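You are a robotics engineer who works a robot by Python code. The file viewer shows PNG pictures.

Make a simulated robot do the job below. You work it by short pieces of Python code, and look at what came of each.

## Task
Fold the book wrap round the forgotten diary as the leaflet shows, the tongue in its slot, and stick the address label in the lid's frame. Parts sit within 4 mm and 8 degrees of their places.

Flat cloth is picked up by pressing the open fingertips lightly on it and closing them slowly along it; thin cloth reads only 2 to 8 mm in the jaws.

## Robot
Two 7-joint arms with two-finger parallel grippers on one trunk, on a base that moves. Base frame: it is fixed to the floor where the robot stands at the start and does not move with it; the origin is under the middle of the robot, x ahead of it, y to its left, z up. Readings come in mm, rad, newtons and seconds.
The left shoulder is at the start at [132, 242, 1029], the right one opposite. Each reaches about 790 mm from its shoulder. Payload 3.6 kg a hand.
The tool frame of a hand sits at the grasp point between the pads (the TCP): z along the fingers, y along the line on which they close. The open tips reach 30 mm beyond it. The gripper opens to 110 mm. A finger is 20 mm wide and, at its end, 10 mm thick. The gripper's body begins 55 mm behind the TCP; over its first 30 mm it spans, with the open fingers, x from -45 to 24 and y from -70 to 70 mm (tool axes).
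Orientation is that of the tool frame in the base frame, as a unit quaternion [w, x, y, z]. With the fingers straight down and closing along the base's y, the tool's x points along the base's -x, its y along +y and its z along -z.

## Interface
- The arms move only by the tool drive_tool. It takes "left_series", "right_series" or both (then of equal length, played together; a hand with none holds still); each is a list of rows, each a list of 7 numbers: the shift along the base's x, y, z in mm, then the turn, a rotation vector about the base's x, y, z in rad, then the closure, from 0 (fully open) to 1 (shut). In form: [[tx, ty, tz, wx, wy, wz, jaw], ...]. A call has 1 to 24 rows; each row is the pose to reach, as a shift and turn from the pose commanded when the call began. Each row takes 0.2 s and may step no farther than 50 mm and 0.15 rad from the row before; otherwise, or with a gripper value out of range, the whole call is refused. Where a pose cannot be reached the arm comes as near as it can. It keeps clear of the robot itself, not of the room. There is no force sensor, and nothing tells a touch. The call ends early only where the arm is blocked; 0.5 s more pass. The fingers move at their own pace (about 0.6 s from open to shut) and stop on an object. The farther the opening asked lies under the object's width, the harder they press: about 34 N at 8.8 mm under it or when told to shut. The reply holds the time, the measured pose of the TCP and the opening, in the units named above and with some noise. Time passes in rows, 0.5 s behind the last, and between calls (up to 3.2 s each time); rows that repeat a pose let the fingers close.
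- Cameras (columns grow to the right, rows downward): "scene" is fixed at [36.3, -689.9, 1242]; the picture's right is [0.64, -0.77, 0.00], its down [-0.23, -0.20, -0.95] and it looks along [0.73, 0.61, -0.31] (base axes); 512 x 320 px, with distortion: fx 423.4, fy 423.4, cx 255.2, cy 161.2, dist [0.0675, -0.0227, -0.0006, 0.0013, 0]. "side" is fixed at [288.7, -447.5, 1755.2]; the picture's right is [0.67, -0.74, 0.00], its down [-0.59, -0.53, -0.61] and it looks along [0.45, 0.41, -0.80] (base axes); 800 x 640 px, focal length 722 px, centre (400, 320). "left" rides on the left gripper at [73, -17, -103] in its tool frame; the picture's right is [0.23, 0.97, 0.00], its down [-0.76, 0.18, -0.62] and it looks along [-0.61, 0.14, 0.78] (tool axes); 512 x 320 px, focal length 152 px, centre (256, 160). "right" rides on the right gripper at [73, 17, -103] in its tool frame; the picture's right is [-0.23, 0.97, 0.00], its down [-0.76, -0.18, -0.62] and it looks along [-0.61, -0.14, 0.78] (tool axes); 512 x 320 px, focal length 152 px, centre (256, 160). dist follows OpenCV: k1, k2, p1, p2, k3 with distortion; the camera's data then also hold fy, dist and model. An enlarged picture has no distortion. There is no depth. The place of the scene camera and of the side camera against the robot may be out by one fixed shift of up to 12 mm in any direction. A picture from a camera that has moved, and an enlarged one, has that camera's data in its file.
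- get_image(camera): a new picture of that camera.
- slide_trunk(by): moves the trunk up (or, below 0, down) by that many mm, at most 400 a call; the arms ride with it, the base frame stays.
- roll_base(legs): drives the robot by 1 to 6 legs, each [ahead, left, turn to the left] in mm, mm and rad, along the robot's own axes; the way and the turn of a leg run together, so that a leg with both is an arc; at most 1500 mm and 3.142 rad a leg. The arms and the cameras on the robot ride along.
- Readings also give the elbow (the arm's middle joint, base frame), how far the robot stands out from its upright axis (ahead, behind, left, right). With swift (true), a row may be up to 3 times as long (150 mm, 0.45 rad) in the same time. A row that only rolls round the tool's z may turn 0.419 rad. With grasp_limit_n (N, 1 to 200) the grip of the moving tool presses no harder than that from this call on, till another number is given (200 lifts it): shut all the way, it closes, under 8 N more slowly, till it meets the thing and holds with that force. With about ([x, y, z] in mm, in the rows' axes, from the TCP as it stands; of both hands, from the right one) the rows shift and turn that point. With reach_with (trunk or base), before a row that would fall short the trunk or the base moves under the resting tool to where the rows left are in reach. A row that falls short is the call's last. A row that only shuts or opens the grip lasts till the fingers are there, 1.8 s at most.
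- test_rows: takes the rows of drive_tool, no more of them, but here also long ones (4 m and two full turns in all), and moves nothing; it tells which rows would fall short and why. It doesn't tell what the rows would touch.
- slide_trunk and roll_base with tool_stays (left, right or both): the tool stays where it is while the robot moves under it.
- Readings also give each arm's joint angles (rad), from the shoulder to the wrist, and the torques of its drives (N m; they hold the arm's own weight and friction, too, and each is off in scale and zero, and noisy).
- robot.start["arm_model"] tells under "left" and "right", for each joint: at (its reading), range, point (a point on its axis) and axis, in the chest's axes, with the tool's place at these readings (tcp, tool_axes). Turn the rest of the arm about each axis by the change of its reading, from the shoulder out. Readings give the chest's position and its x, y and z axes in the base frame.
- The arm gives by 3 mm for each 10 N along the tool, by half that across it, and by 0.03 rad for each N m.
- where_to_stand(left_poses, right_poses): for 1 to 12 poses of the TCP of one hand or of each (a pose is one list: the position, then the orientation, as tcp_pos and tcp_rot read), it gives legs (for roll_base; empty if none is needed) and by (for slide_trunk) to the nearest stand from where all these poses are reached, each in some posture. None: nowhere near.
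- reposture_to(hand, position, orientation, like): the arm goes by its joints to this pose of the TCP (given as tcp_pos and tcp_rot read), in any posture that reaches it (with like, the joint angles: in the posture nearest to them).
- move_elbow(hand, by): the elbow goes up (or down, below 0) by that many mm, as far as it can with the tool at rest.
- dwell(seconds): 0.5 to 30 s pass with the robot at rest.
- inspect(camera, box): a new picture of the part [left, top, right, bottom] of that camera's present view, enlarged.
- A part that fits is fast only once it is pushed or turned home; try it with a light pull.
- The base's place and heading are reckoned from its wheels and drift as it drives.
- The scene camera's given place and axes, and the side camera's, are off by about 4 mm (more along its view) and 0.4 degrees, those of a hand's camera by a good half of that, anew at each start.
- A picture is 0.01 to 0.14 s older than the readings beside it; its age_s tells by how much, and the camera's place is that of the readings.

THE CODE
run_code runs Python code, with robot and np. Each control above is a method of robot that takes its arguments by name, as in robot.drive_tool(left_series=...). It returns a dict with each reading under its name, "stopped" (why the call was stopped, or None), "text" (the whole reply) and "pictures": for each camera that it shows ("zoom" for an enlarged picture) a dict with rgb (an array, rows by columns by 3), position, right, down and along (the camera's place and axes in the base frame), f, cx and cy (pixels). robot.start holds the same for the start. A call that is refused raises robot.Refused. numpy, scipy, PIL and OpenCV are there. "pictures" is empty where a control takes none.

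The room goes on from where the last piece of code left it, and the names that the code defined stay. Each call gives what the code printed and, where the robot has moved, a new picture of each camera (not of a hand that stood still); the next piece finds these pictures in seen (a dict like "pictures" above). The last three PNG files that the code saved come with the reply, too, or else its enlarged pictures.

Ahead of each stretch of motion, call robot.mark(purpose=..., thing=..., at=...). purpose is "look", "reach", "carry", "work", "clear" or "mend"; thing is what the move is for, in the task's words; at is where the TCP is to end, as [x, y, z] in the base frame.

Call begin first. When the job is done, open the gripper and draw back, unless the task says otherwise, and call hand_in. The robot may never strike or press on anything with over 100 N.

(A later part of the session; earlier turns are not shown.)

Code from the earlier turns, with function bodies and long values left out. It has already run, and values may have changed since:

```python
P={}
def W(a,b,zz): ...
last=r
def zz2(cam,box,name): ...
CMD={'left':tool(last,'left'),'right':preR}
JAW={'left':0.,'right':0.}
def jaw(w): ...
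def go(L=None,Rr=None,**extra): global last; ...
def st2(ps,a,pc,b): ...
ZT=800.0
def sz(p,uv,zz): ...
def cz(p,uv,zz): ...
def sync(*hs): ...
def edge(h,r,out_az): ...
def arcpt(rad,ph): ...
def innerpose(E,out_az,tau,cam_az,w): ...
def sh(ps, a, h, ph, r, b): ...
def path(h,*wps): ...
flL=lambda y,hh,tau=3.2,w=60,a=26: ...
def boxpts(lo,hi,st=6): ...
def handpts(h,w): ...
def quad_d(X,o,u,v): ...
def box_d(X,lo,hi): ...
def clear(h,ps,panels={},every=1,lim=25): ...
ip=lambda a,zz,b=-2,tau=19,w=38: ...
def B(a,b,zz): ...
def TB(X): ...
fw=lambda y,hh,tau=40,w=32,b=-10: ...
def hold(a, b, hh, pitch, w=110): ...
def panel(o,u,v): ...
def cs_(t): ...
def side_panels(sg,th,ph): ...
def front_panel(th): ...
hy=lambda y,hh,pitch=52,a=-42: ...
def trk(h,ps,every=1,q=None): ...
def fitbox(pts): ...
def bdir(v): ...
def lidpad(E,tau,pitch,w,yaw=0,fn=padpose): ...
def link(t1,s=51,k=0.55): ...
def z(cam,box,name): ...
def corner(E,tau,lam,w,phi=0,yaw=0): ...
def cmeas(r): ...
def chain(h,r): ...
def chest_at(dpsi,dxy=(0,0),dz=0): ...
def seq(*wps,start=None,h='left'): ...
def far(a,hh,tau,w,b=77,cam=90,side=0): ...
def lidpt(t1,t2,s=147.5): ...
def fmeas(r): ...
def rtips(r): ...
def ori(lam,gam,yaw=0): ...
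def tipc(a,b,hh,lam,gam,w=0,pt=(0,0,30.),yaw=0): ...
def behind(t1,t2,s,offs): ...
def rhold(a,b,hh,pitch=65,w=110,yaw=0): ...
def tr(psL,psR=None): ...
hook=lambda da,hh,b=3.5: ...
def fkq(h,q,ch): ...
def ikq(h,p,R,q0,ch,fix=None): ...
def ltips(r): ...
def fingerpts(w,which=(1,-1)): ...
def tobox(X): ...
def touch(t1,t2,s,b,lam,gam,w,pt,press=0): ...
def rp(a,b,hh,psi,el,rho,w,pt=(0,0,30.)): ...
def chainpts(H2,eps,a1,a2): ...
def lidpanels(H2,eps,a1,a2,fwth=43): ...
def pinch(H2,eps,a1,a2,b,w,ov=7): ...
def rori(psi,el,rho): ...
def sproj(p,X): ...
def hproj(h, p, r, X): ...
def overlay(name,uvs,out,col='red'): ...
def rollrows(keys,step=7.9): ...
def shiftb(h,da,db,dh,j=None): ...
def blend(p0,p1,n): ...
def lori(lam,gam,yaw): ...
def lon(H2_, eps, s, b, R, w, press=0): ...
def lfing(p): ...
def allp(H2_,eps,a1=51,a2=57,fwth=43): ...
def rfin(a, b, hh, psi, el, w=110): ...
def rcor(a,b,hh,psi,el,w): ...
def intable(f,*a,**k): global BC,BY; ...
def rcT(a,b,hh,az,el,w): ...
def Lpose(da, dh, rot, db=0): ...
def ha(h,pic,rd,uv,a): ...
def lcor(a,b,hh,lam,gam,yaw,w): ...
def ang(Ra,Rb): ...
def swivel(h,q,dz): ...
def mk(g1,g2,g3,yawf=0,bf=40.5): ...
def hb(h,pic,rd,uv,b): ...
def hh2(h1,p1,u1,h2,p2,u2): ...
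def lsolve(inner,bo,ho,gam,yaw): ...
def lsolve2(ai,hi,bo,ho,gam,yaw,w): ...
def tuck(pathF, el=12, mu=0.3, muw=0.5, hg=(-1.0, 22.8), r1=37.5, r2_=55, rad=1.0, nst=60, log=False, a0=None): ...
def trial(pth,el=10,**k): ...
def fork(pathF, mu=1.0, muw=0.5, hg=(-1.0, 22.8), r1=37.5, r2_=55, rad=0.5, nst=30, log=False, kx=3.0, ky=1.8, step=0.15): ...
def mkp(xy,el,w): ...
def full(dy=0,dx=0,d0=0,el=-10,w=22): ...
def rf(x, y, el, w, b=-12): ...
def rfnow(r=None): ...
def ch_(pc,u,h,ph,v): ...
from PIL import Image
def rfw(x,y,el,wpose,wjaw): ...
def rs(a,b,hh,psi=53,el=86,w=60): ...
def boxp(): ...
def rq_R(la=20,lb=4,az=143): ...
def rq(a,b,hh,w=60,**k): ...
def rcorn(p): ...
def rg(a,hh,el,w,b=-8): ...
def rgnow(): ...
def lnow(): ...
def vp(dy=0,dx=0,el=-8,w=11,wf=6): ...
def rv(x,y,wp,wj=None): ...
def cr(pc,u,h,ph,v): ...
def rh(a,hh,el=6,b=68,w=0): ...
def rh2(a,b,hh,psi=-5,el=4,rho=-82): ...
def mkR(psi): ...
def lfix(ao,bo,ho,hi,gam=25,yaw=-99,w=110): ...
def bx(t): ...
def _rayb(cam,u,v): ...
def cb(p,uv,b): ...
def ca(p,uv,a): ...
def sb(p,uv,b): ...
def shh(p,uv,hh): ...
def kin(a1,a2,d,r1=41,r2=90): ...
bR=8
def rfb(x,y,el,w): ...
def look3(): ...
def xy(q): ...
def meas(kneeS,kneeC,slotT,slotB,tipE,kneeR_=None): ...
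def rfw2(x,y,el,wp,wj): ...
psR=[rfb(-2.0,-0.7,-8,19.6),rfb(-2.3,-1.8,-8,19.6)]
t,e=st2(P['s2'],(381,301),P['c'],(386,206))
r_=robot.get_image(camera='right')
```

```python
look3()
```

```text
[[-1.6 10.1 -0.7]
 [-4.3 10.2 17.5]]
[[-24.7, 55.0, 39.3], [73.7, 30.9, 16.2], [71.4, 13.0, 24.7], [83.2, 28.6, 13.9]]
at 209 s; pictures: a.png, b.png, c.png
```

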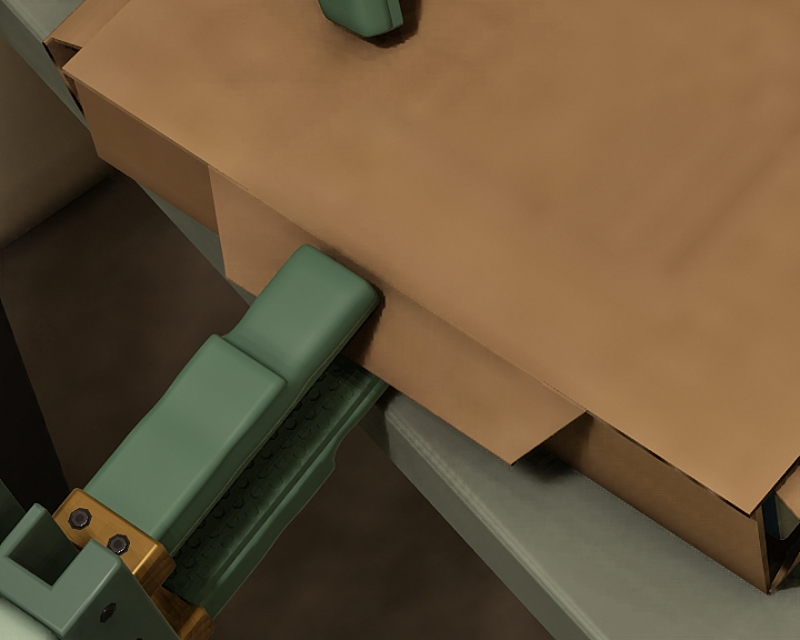

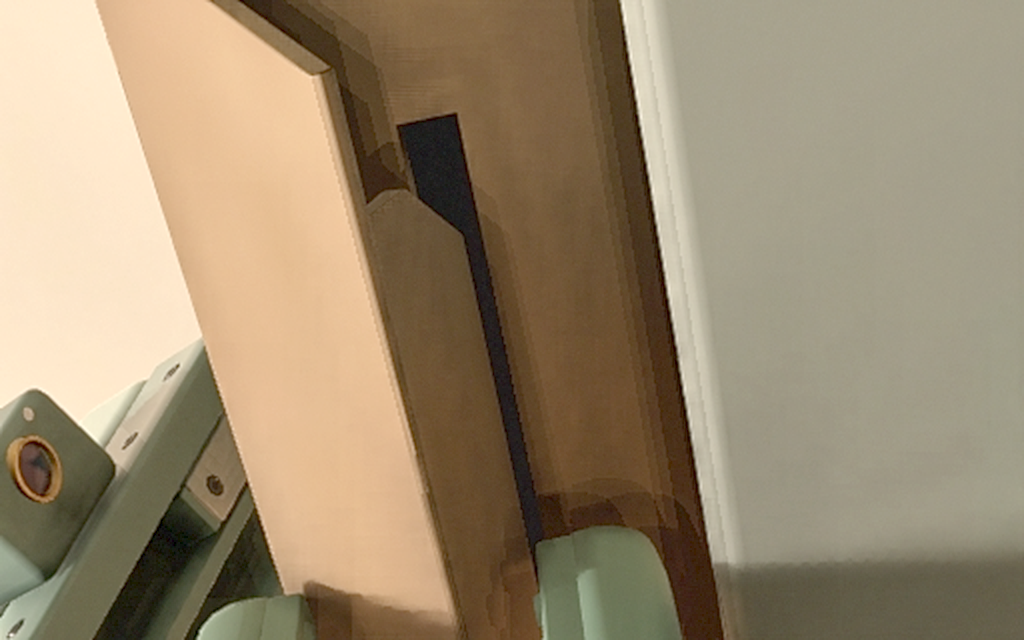

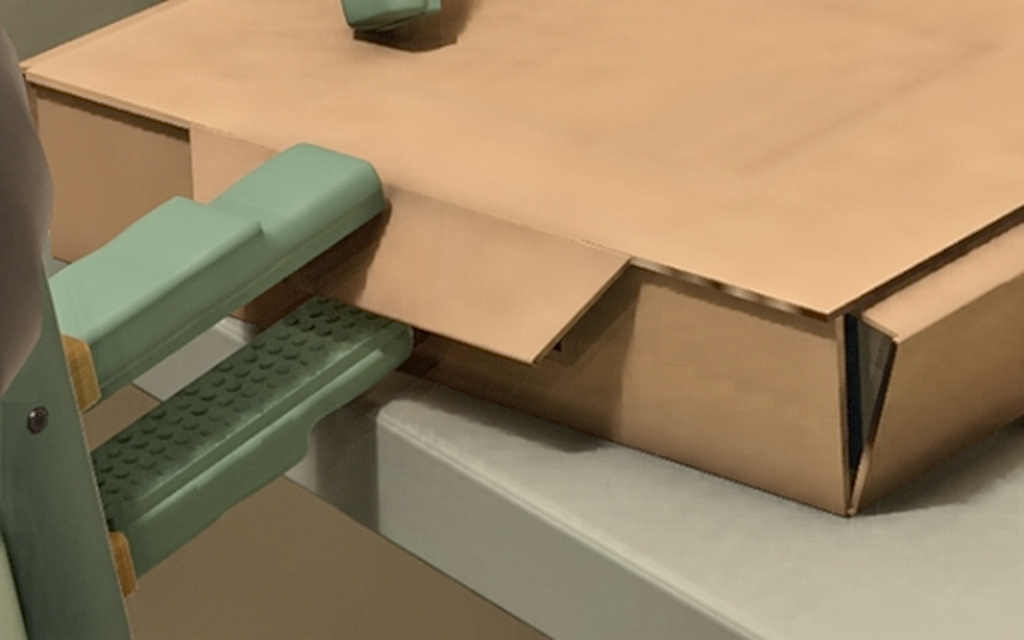

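```python
meas((512,465),(533,363),(397,126),(456,114),(465,237))
print('pad',ha('right',P['r'],last,(536,542),-76.5),'upper',ha('right',P['r'],last,(306,597),-79.5))
```

```text
knee corner (array([-14.8,   3.5]), 'b', -42.1) 0.1
a1 55.7 len 22.5
slot [-73.3 -33.7  20.2] [-73.3 -33.7  15.4]
K [-14.2   3.1]
tip end axis -2.3 -0.9 b -25.2 a2 105.8
pad [-76.5   1.9  15.5] upper [-79.5   2.7  37. ]
at 209 s; pictures: none, as the robot has not moved
```

```python
psR=[rfw2(-2.4,-2.4,-8,19.6,19.6),rfw2(-2.4,-2.4,-8,19.6,16.4),rfw2(-0.6,-2.9,-8,19.6,16.4),rfw2(0.6,-4.0,-8,19.6,16.4)]
robot.mark(purpose='work',thing='tongue (push it into the slot)',at=[float(v) for v in psR[-1][0]])
go(None,psR); look3()
print([l for l in last['text'].split('\n') if 'right_joint torq' in l])
```

```text
left tcp [ -6.45 -10.47 858.3 ] dev [ 0.06 -0.11  5.63] rot dev 1.4 w 104.1 [ 0.76 -0.1   0.17  1.12  2.52  2.44  0.88] elb [-250.57  105.01 1002.5 ]
right tcp [-135.98  -75.61  820.  ] dev [-1.91  1.26  0.62] rot dev 0.4 w 16.1 [ 0.84  0.03 -2.14  1.19 -0.55 -1.72  1.25] elb [-355.49 -325.48  989.1 ]
[[-1.2  9.8 -1.6]
 [-3.5  9.9 14.3]]
[[-24.8, 55.0, 39.3], [73.8, 30.9, 16.1], [71.4, 13.0, 24.7], [83.3, 28.6, 13.9]]
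['right_joint torques: [9.98, -4.11, 5.22, -0.15, -0.09, 0.1, 0.15]']
at 210 s; pictures: scene, right, side, a.png, b.png, c.png
```

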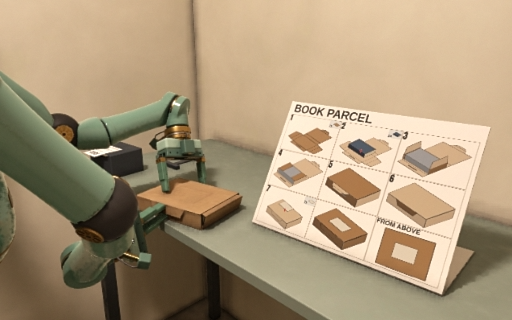

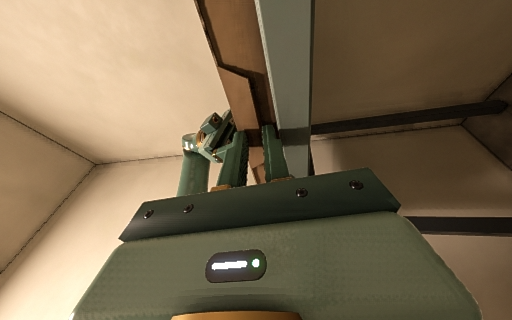

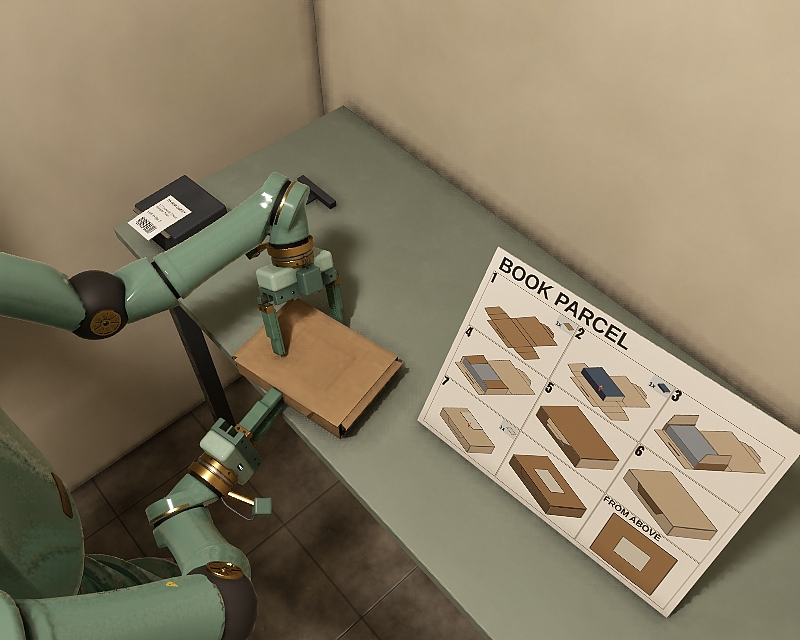

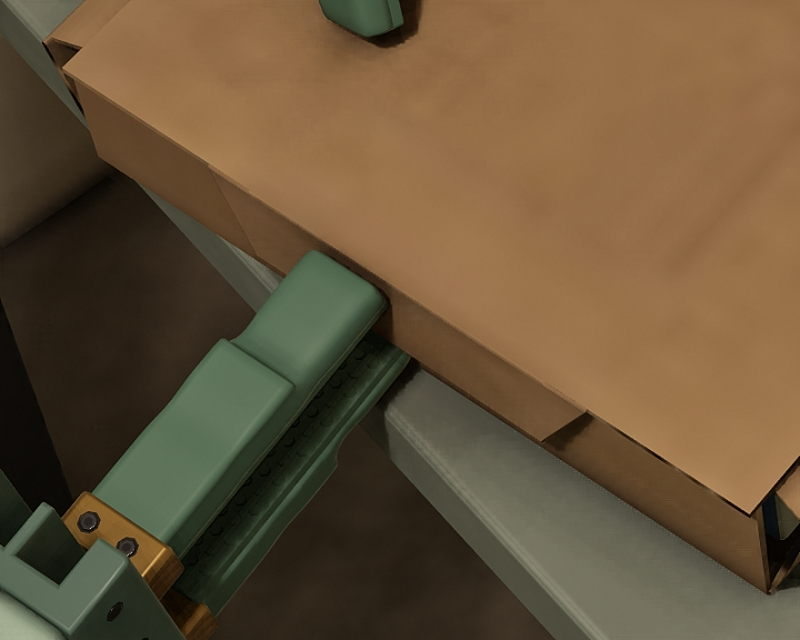

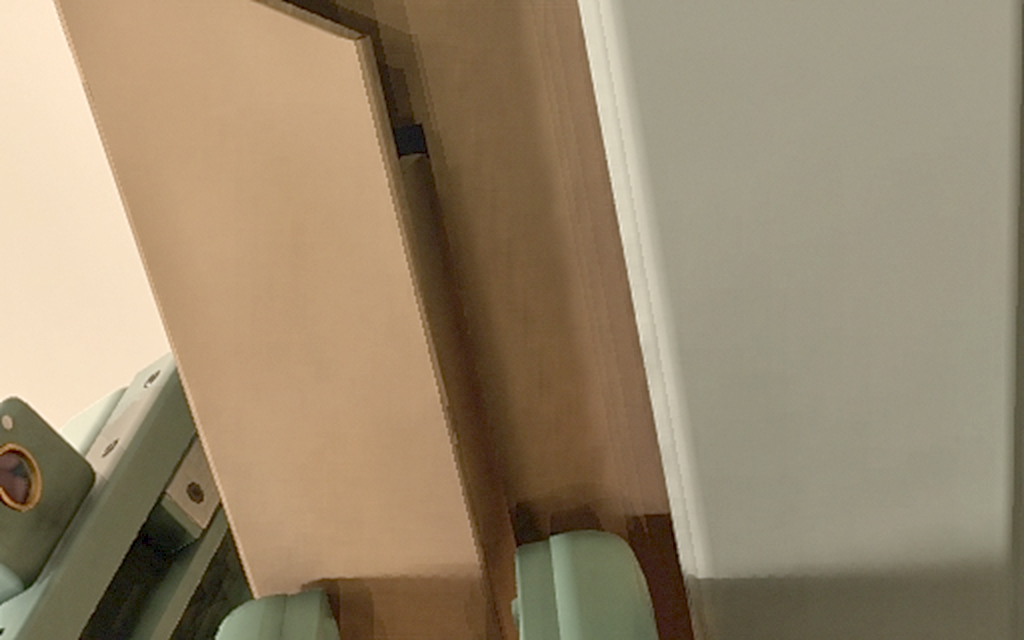

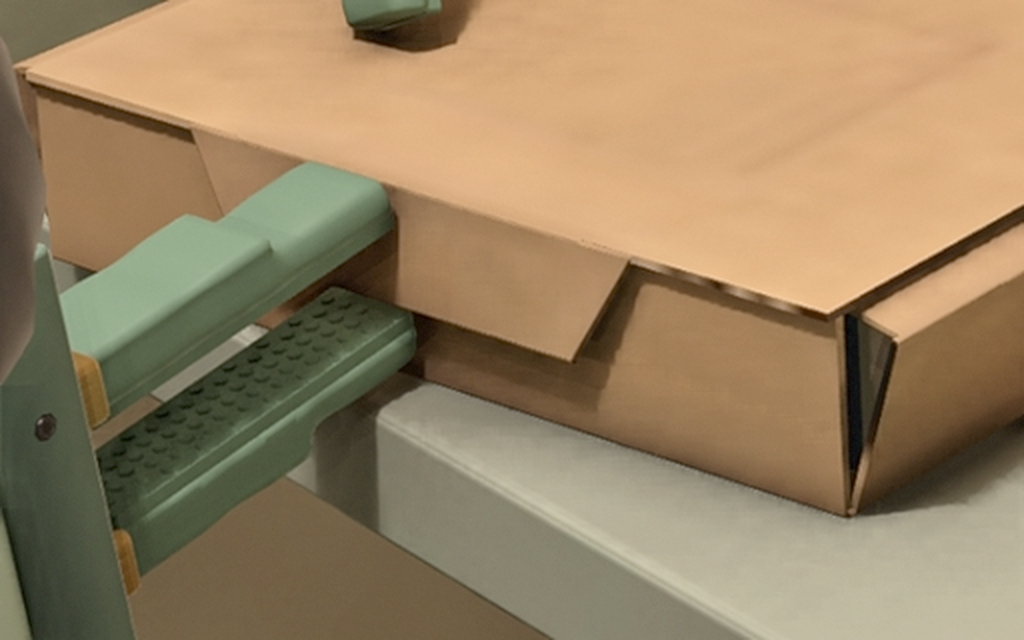

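```python
def ru(x,y,el,w,wj=None,b=None):
    R=rori(0,el,-90); return W(*B(x-73.7,bR if b is None else b,ZT+18.2+y))-R@np.array([0,-w/2,32.5]),R,jaw(w if wj is None else wj)
print(tobox(np.array([CMD['right'][0]+CMD['right'][1]@np.array([0,-8.2,32.5])]))-[-73.7,0,18.2])
psR=[ru(-1.1,10.2,-4,16.4),ru(-1.1,10.2,-4,16.4,8.6),ru(-0.6,3.0,2,8.6),ru(2.5,3.0,2,8.6)]
t_=tr(None,psR); print(t_); assert t_.startswith('every row')
robot.mark(purpose='work',thing='tongue (press it home)',at=[float(v) for v in psR[-1][0]])
go(None,psR); look3()
print([l for l in last['text'].split('\n') if 'right_joint torq' in l])
```

```text
[[-1.91  8.   13.82]]
every row is in reach
left tcp [ -6.36 -10.36 858.4 ] dev [ 0.15 -0.    5.73] rot dev 1.3 w 104.0 [ 0.76 -0.1   0.18  1.11  2.52  2.43  0.89] elb [-249.35  103.82 1006.5 ]
right tcp [-136.2   -75.33  819.  ] dev [-4.89  0.93  0.96] rot dev 0.5 w 9.1 [ 0.91  0.07 -2.14  1.35 -0.4  -1.64  1.1 ] elb [-342.87 -341.42 1005.1 ]
[[-2.4 10.  -4.7]
 [-2.1 10.1  4.4]]
[[-24.6, 55.0, 39.3], [74.0, 31.2, 16.3], [71.6, 13.2, 24.8], [83.5, 28.9, 14.1]]
['right_joint torques: [12.04, -3.58, 7.15, -1.36, -0.14, -0.16, 0.13]']
at 212 s; pictures: scene, right, side, a.png, b.png, c.png
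```

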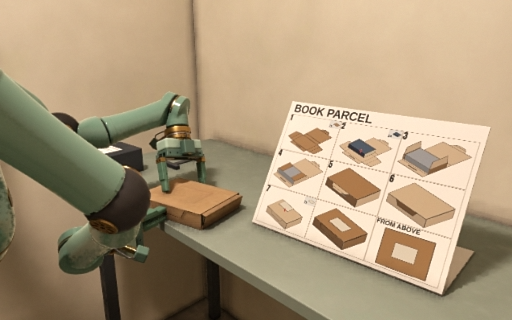

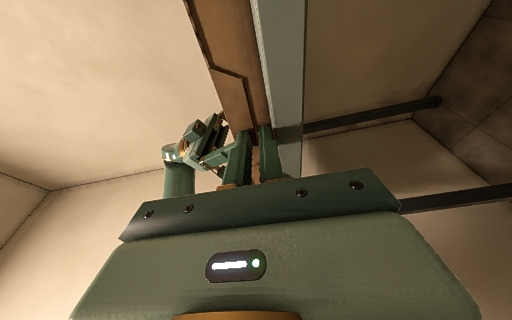

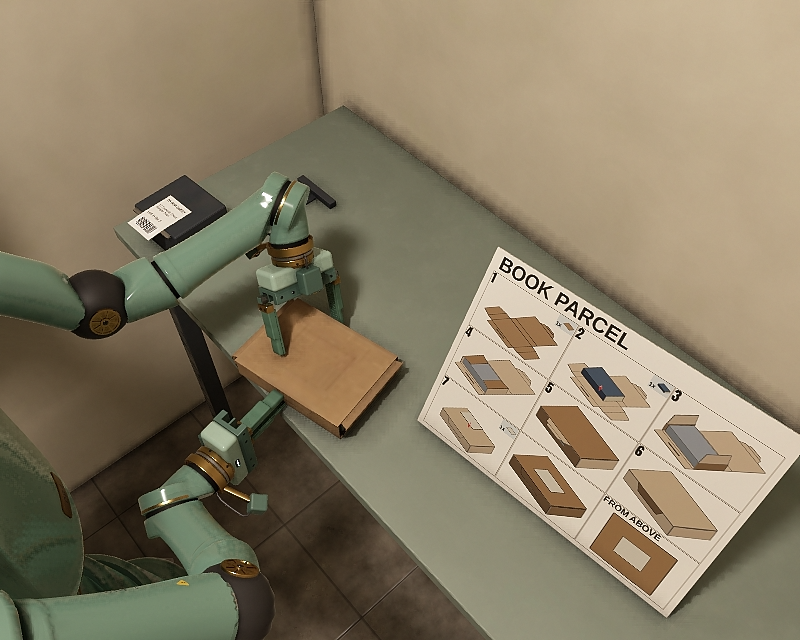

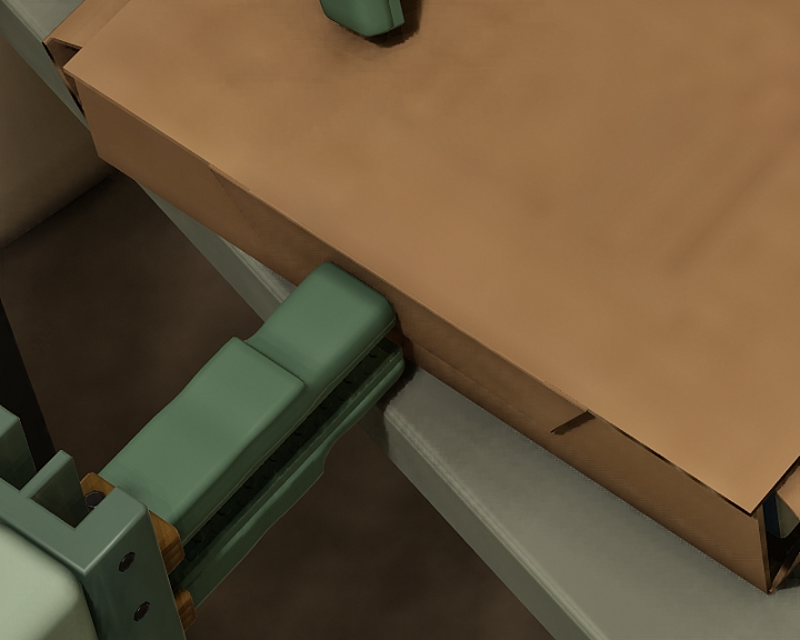

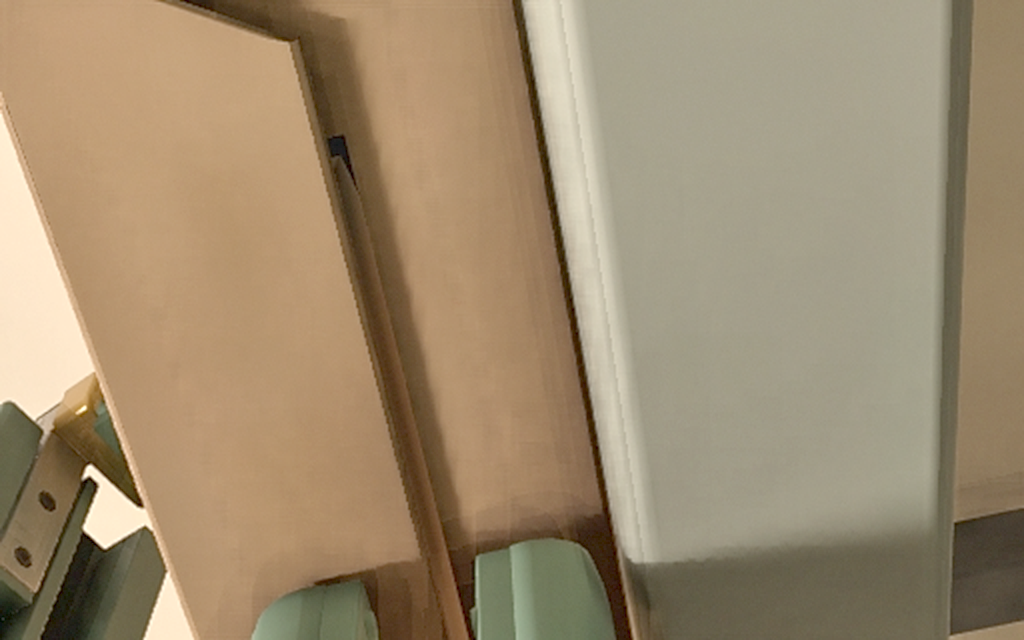

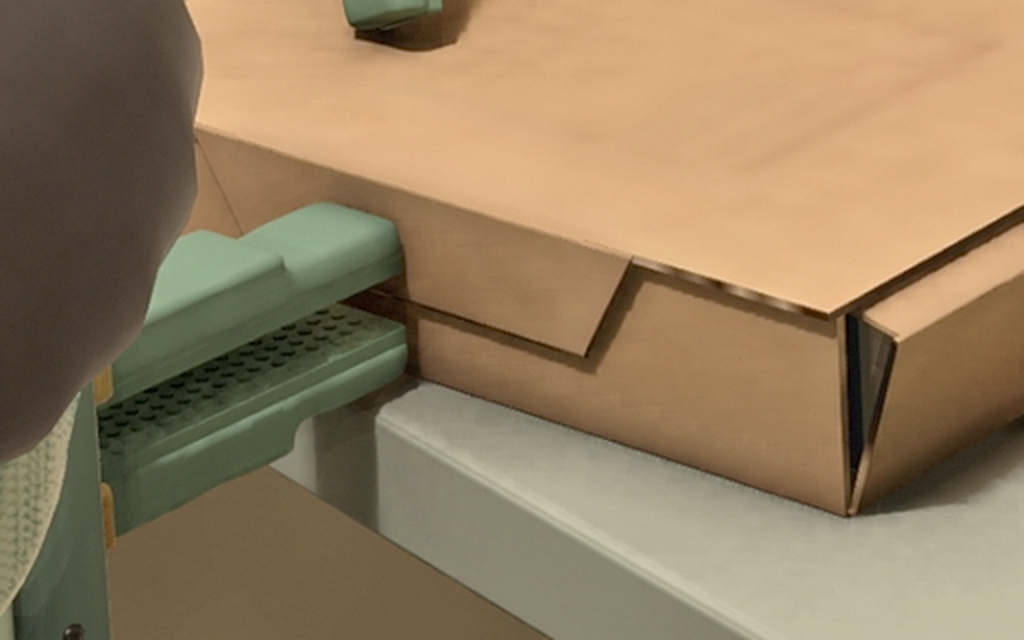

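```python
for k,(a_,b_) in {'knee':((552,433),(586,356)),'root':((589,409),(631,258)),'lidFR':((752,512),(830,314)),'baseFR':((771,593),(849,515))}.items():
    t,e=st2(P['s2'],a_,P['c'],b_); print(k,xy(bx(t)),e)
P['c2']=zz2('scene',[170,203,210,228],'a.png'); Image.open('a.png').point(lambda v:min(255,int(255*(v/255)**0.7*1.1))).save('a.png')
P['s3']=zz2('side',[290,395,350,443],'b.png'); Image.open('b.png').point(lambda v:min(255,int(255*(v/255)**0.7*1.1))).save('b.png')
P['r2']=zz2('right',[205,55,269,95],'c.png'); Image.open('c.png').point(lambda v:min(255,int(255*(v/255)**0.6*1.1))).save('c.png')
```

```text
knee (array([-2.1, -0.2]), 'b', -42.5) 0.2
root (array([-1.5, 21.8]), 'b', -54.8) 0.2
lidFR (array([-0.9, 22.3]), 'b', -99.7) 0.1
baseFR (array([  1.1, -16.8]), 'b', -100.1) 0.1
at 212 s; pictures: a.png, b.png, c.png
```

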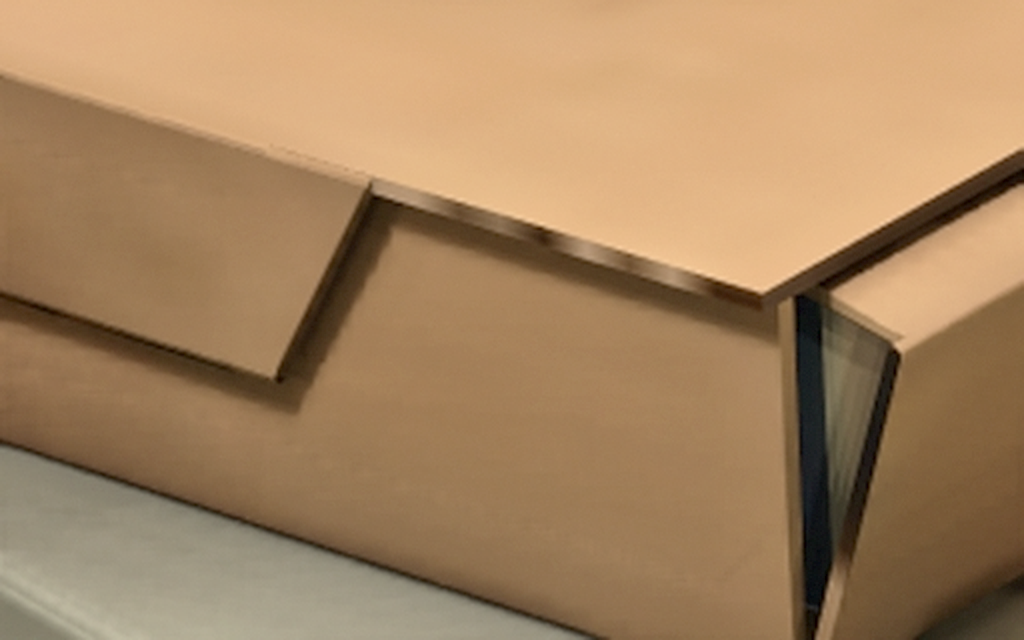

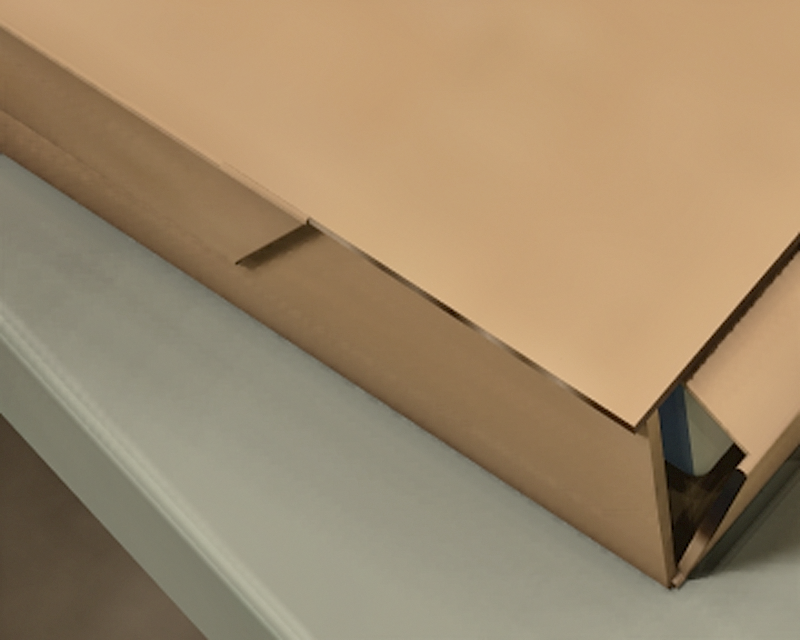

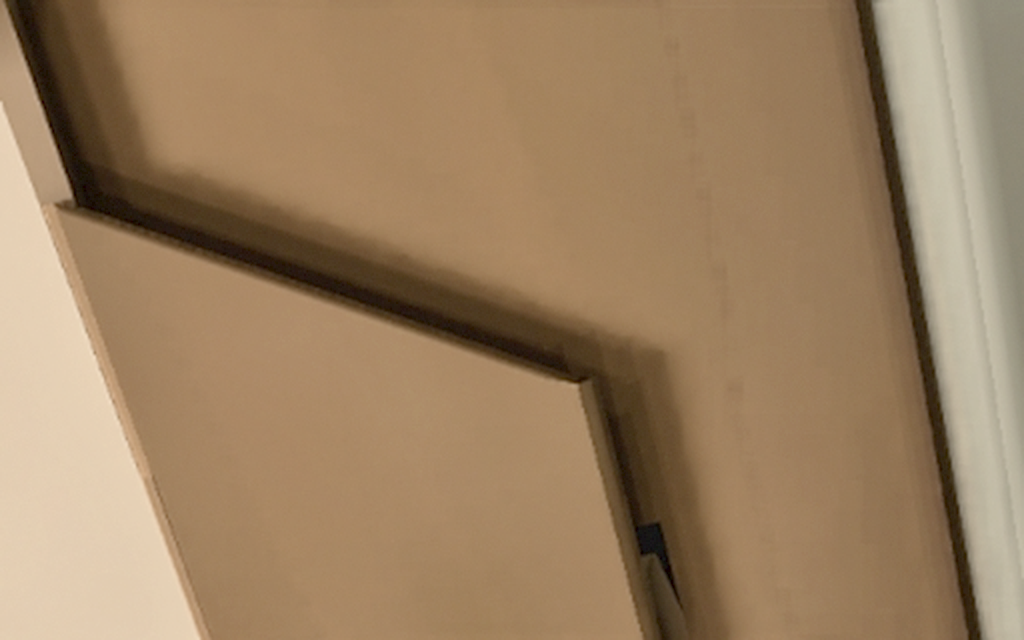

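```python
psR=[ru(4.3,3.0,2,8.6),ru(6.0,3.0,2,8.6)]
go(None,psR); look3()
print([l for l in last['text'].split('\n') if 'right_joint torq' in l])
```

```text
left tcp [ -5.41  -8.76 859.1 ] dev [1.1  1.6  6.43] rot dev 1.1 w 104.0 [ 0.76 -0.1   0.18  1.12  2.51  2.42  0.9 ] elb [-253.3   102.12 1002.4 ]
right tcp [-133.79  -74.29  819.2 ] dev [-5.9   1.22  1.16] rot dev 0.7 w 9.5 [ 0.91  0.07 -2.14  1.34 -0.4  -1.63  1.1 ] elb [-341.66 -341.4  1005.7 ]
[[ 0.2 10.6 -4.6]
 [ 0.5 10.6  4.9]]
[[-23.2, 56.0, 39.6], [75.8, 33.1, 17.3], [73.5, 15.1, 25.6], [85.3, 30.9, 15.2]]
['right_joint torques: [13.33, -4.58, 8.29, -1.13, -0.25, 0.35, 0.11]']
at 212 s; pictures: scene, side, a.png, b.png, c.png
```

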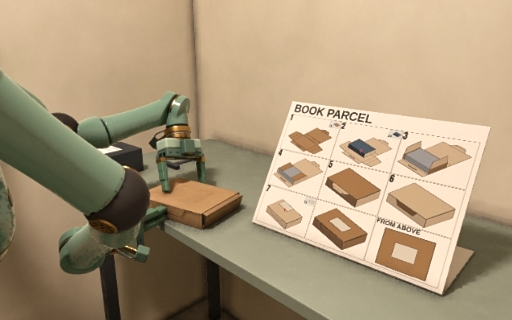

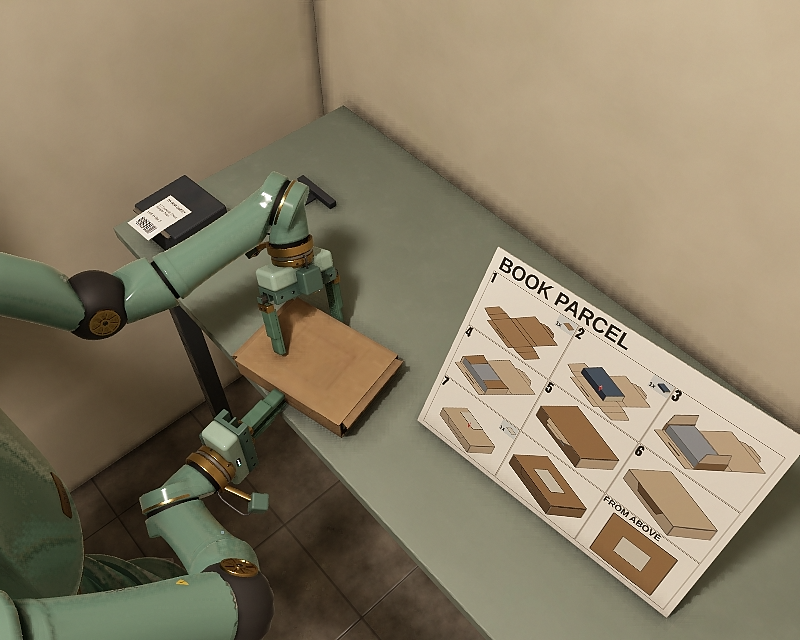

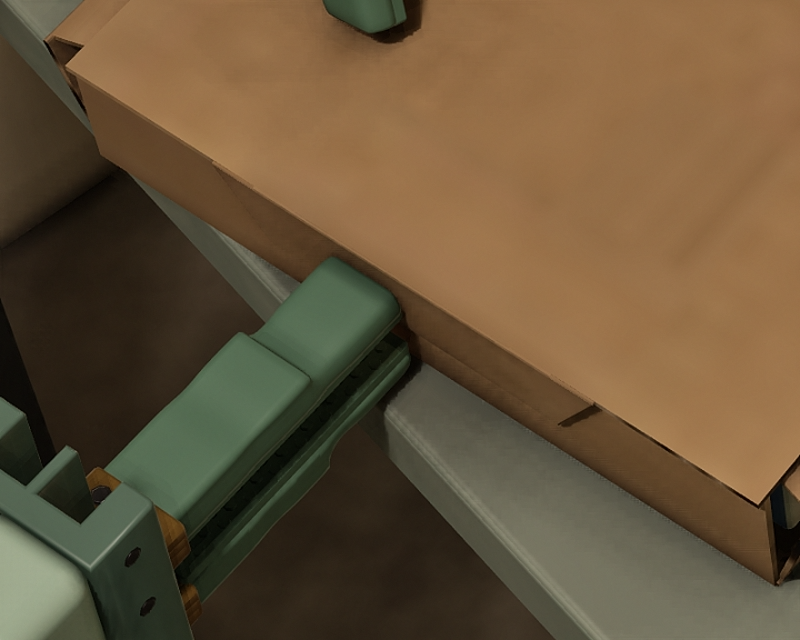

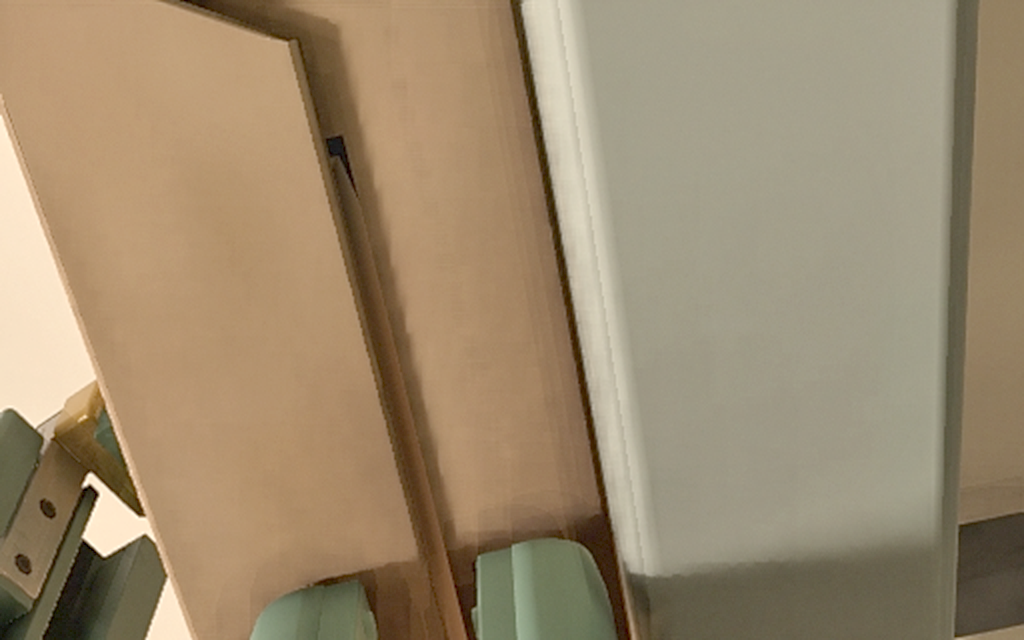

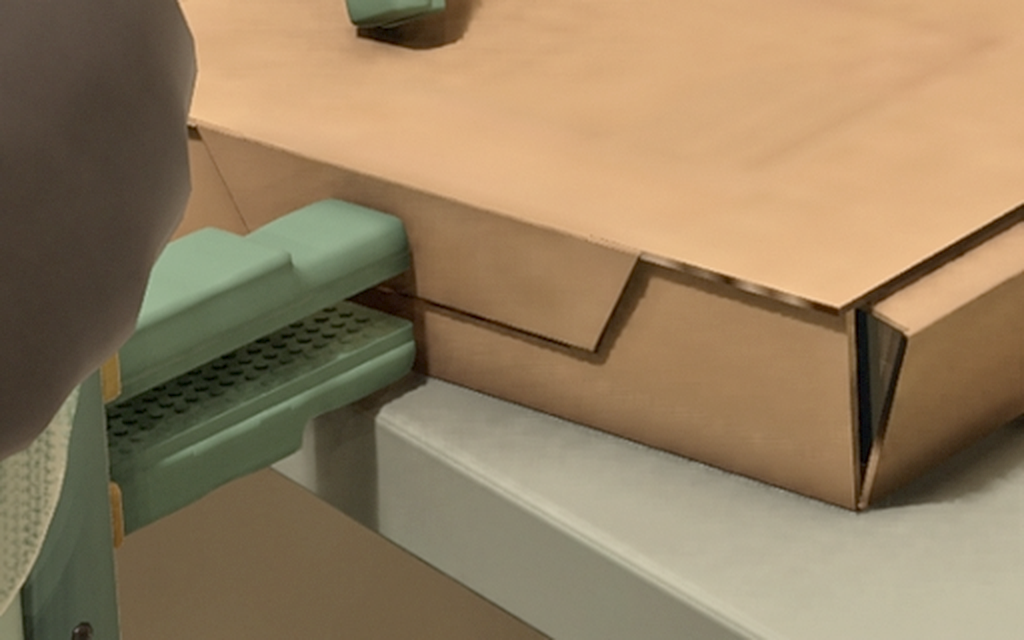

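```python
psR=[ru(0.5,3.5,2,8.6,b=9.5),ru(-4.0,4.0,2,8.6,b=9.5)]
robot.mark(purpose='work',thing='tongue (ease off to try whether it holds)',at=[float(v) for v in psR[-1][0]])
go(None,psR); look3()
print([l for l in last['text'].split('\n') if 'right_joint torq' in l])
```

```text
left tcp [ -5.49  -8.97 859.1 ] dev [1.02 1.39 6.43] rot dev 1.1 w 104.0 [ 0.75 -0.1   0.17  1.13  2.51  2.43  0.89] elb [-254.78  105.9  1004.5 ]
right tcp [-138.91  -73.39  818.7 ] dev [-0.93  2.81 -0.34] rot dev 0.4 w 8.6 [ 0.9   0.07 -2.13  1.36 -0.4  -1.64  1.09] elb [-345.89 -340.31 1003.8 ]
[[-4.6 12.4 -4.9]
 [-4.3 12.5  3.6]]
[[-23.4, 56.0, 39.7], [75.5, 32.7, 17.2], [73.2, 14.7, 25.6], [85.0, 30.5, 15.1]]
['right_joint torques: [8.98, -3.33, 4.99, 1.11, -0.87, -1.01, 0.14]']
at 214 s; pictures: scene, right, side, a.png, b.png, c.png
```

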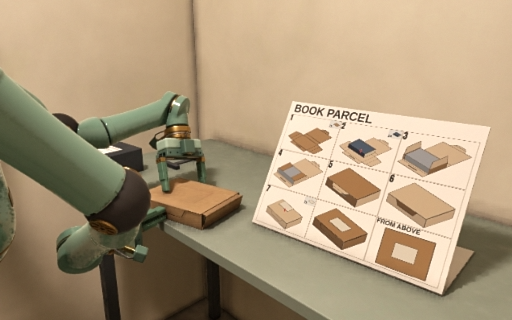

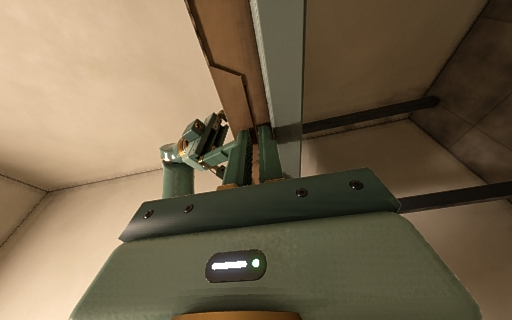

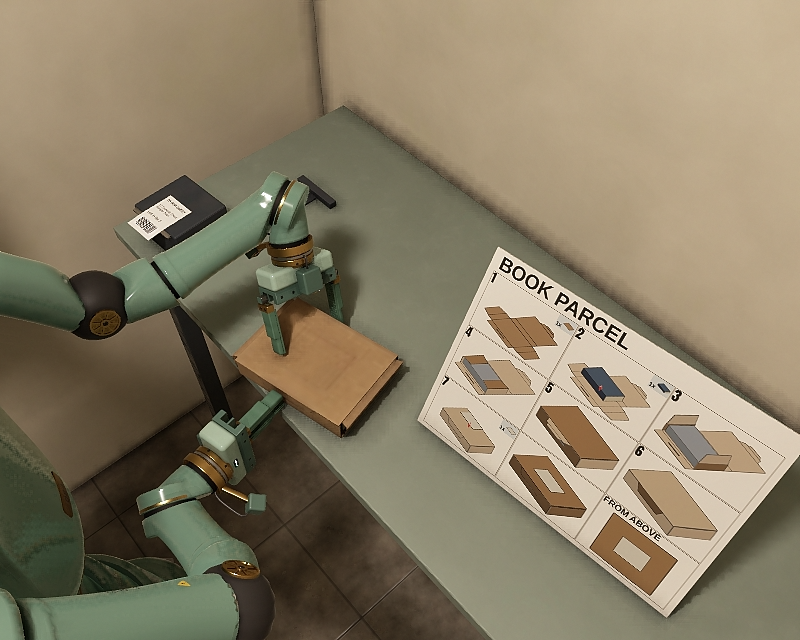

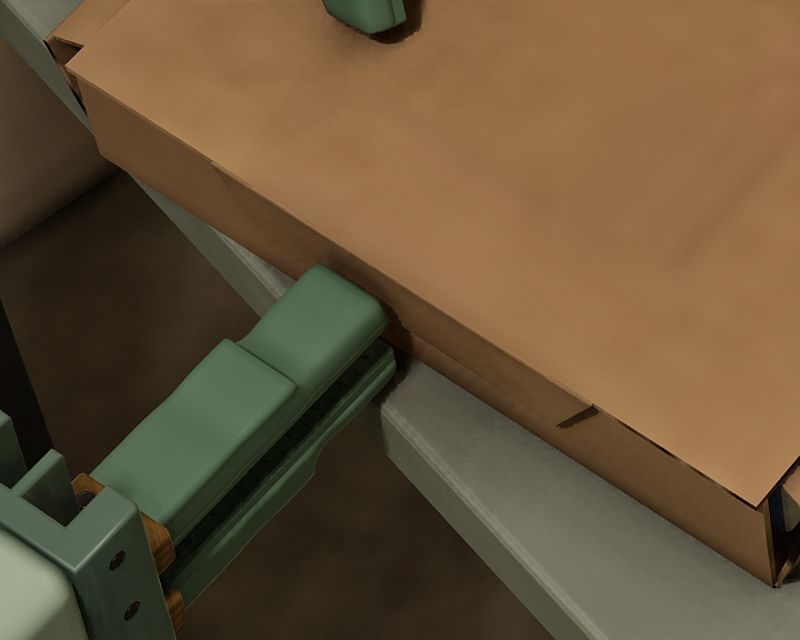

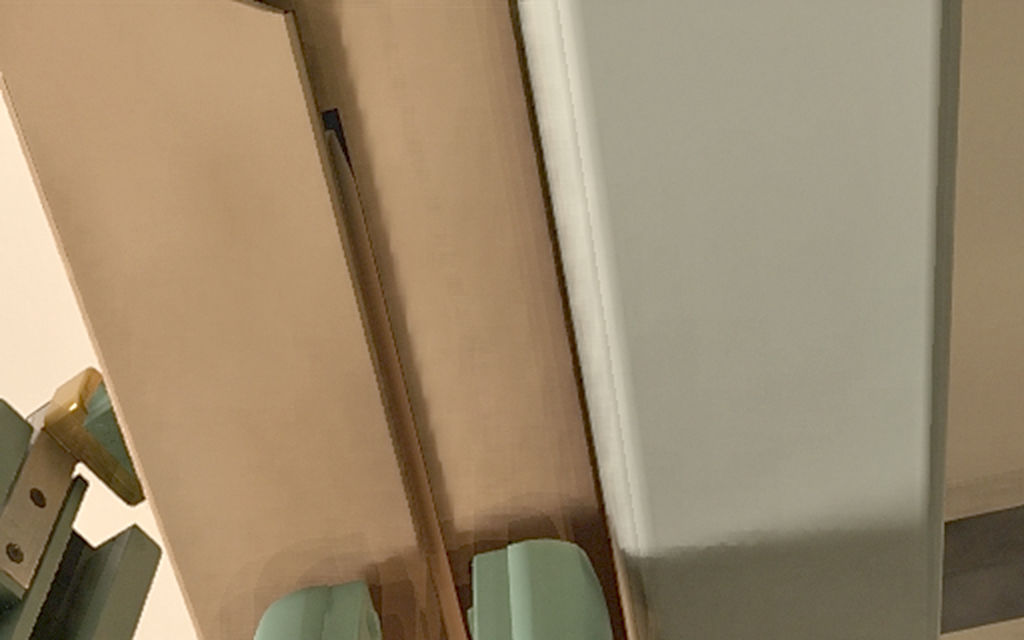

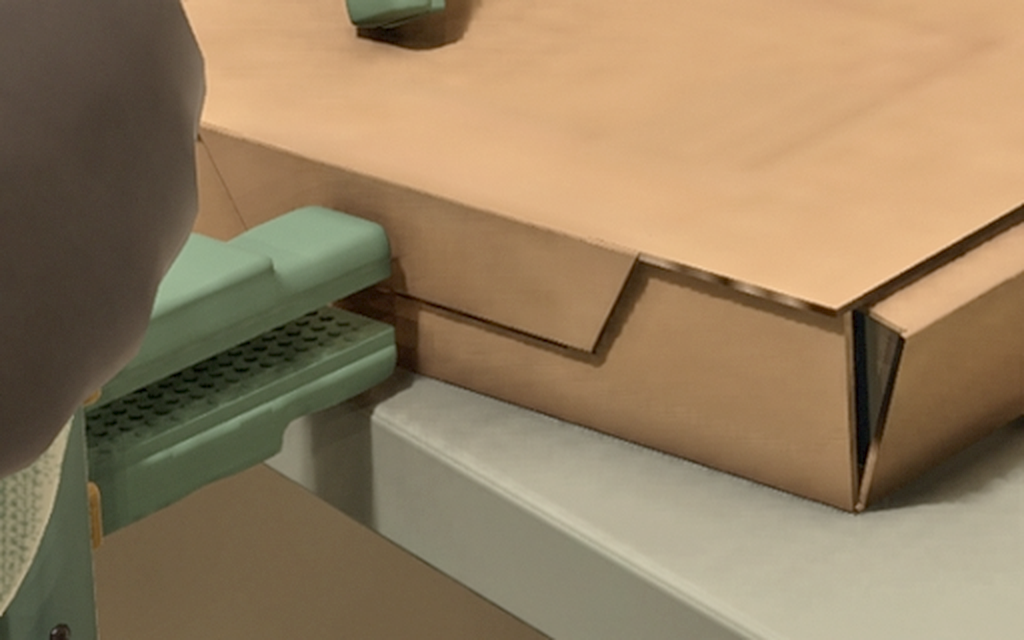

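```python
pL,RL=CMD['left']; up=np.array([0,0,1.]); ba=bdir((1,0,0))
psL=[(pL+8*up+1.5*ba,RL,JAW['left']),(pL+15*up+3*ba,RL,JAW['left'])]
t_=tr(psL,None); print(t_); assert t_.startswith('every row')
robot.mark(purpose='clear',thing="book wrap's lid (lift the finger to try the tongue)",at=[float(v) for v in psL[-1][0]])
go(psL,None); look3()
```

```text
every row is in reach
left tcp [ -5.36  -9.26 867.6 ] dev [-1.78  0.45 -0.07] rot dev 0.3 w 102.3 [ 0.74 -0.1   0.15  1.17  2.5   2.47  0.88] elb [-254.97  104.77 1003.9 ]
right tcp [-138.42  -73.24  818.9 ] dev [-0.44  2.96 -0.14] rot dev 0.4 w 8.6 [ 0.9   0.08 -2.13  1.36 -0.4  -1.64  1.09] elb [-345.89 -340.31 1003.8 ]
[[-4.1 12.4 -4.7]
 [-3.8 12.5  3.8]]
[[-22.0, 55.7, 46.9], [75.5, 32.1, 26.8], [72.9, 14.2, 35.2], [85.0, 29.8, 24.8]]
at 215 s; pictures: scene, left, side, a.png, b.png, c.png
```

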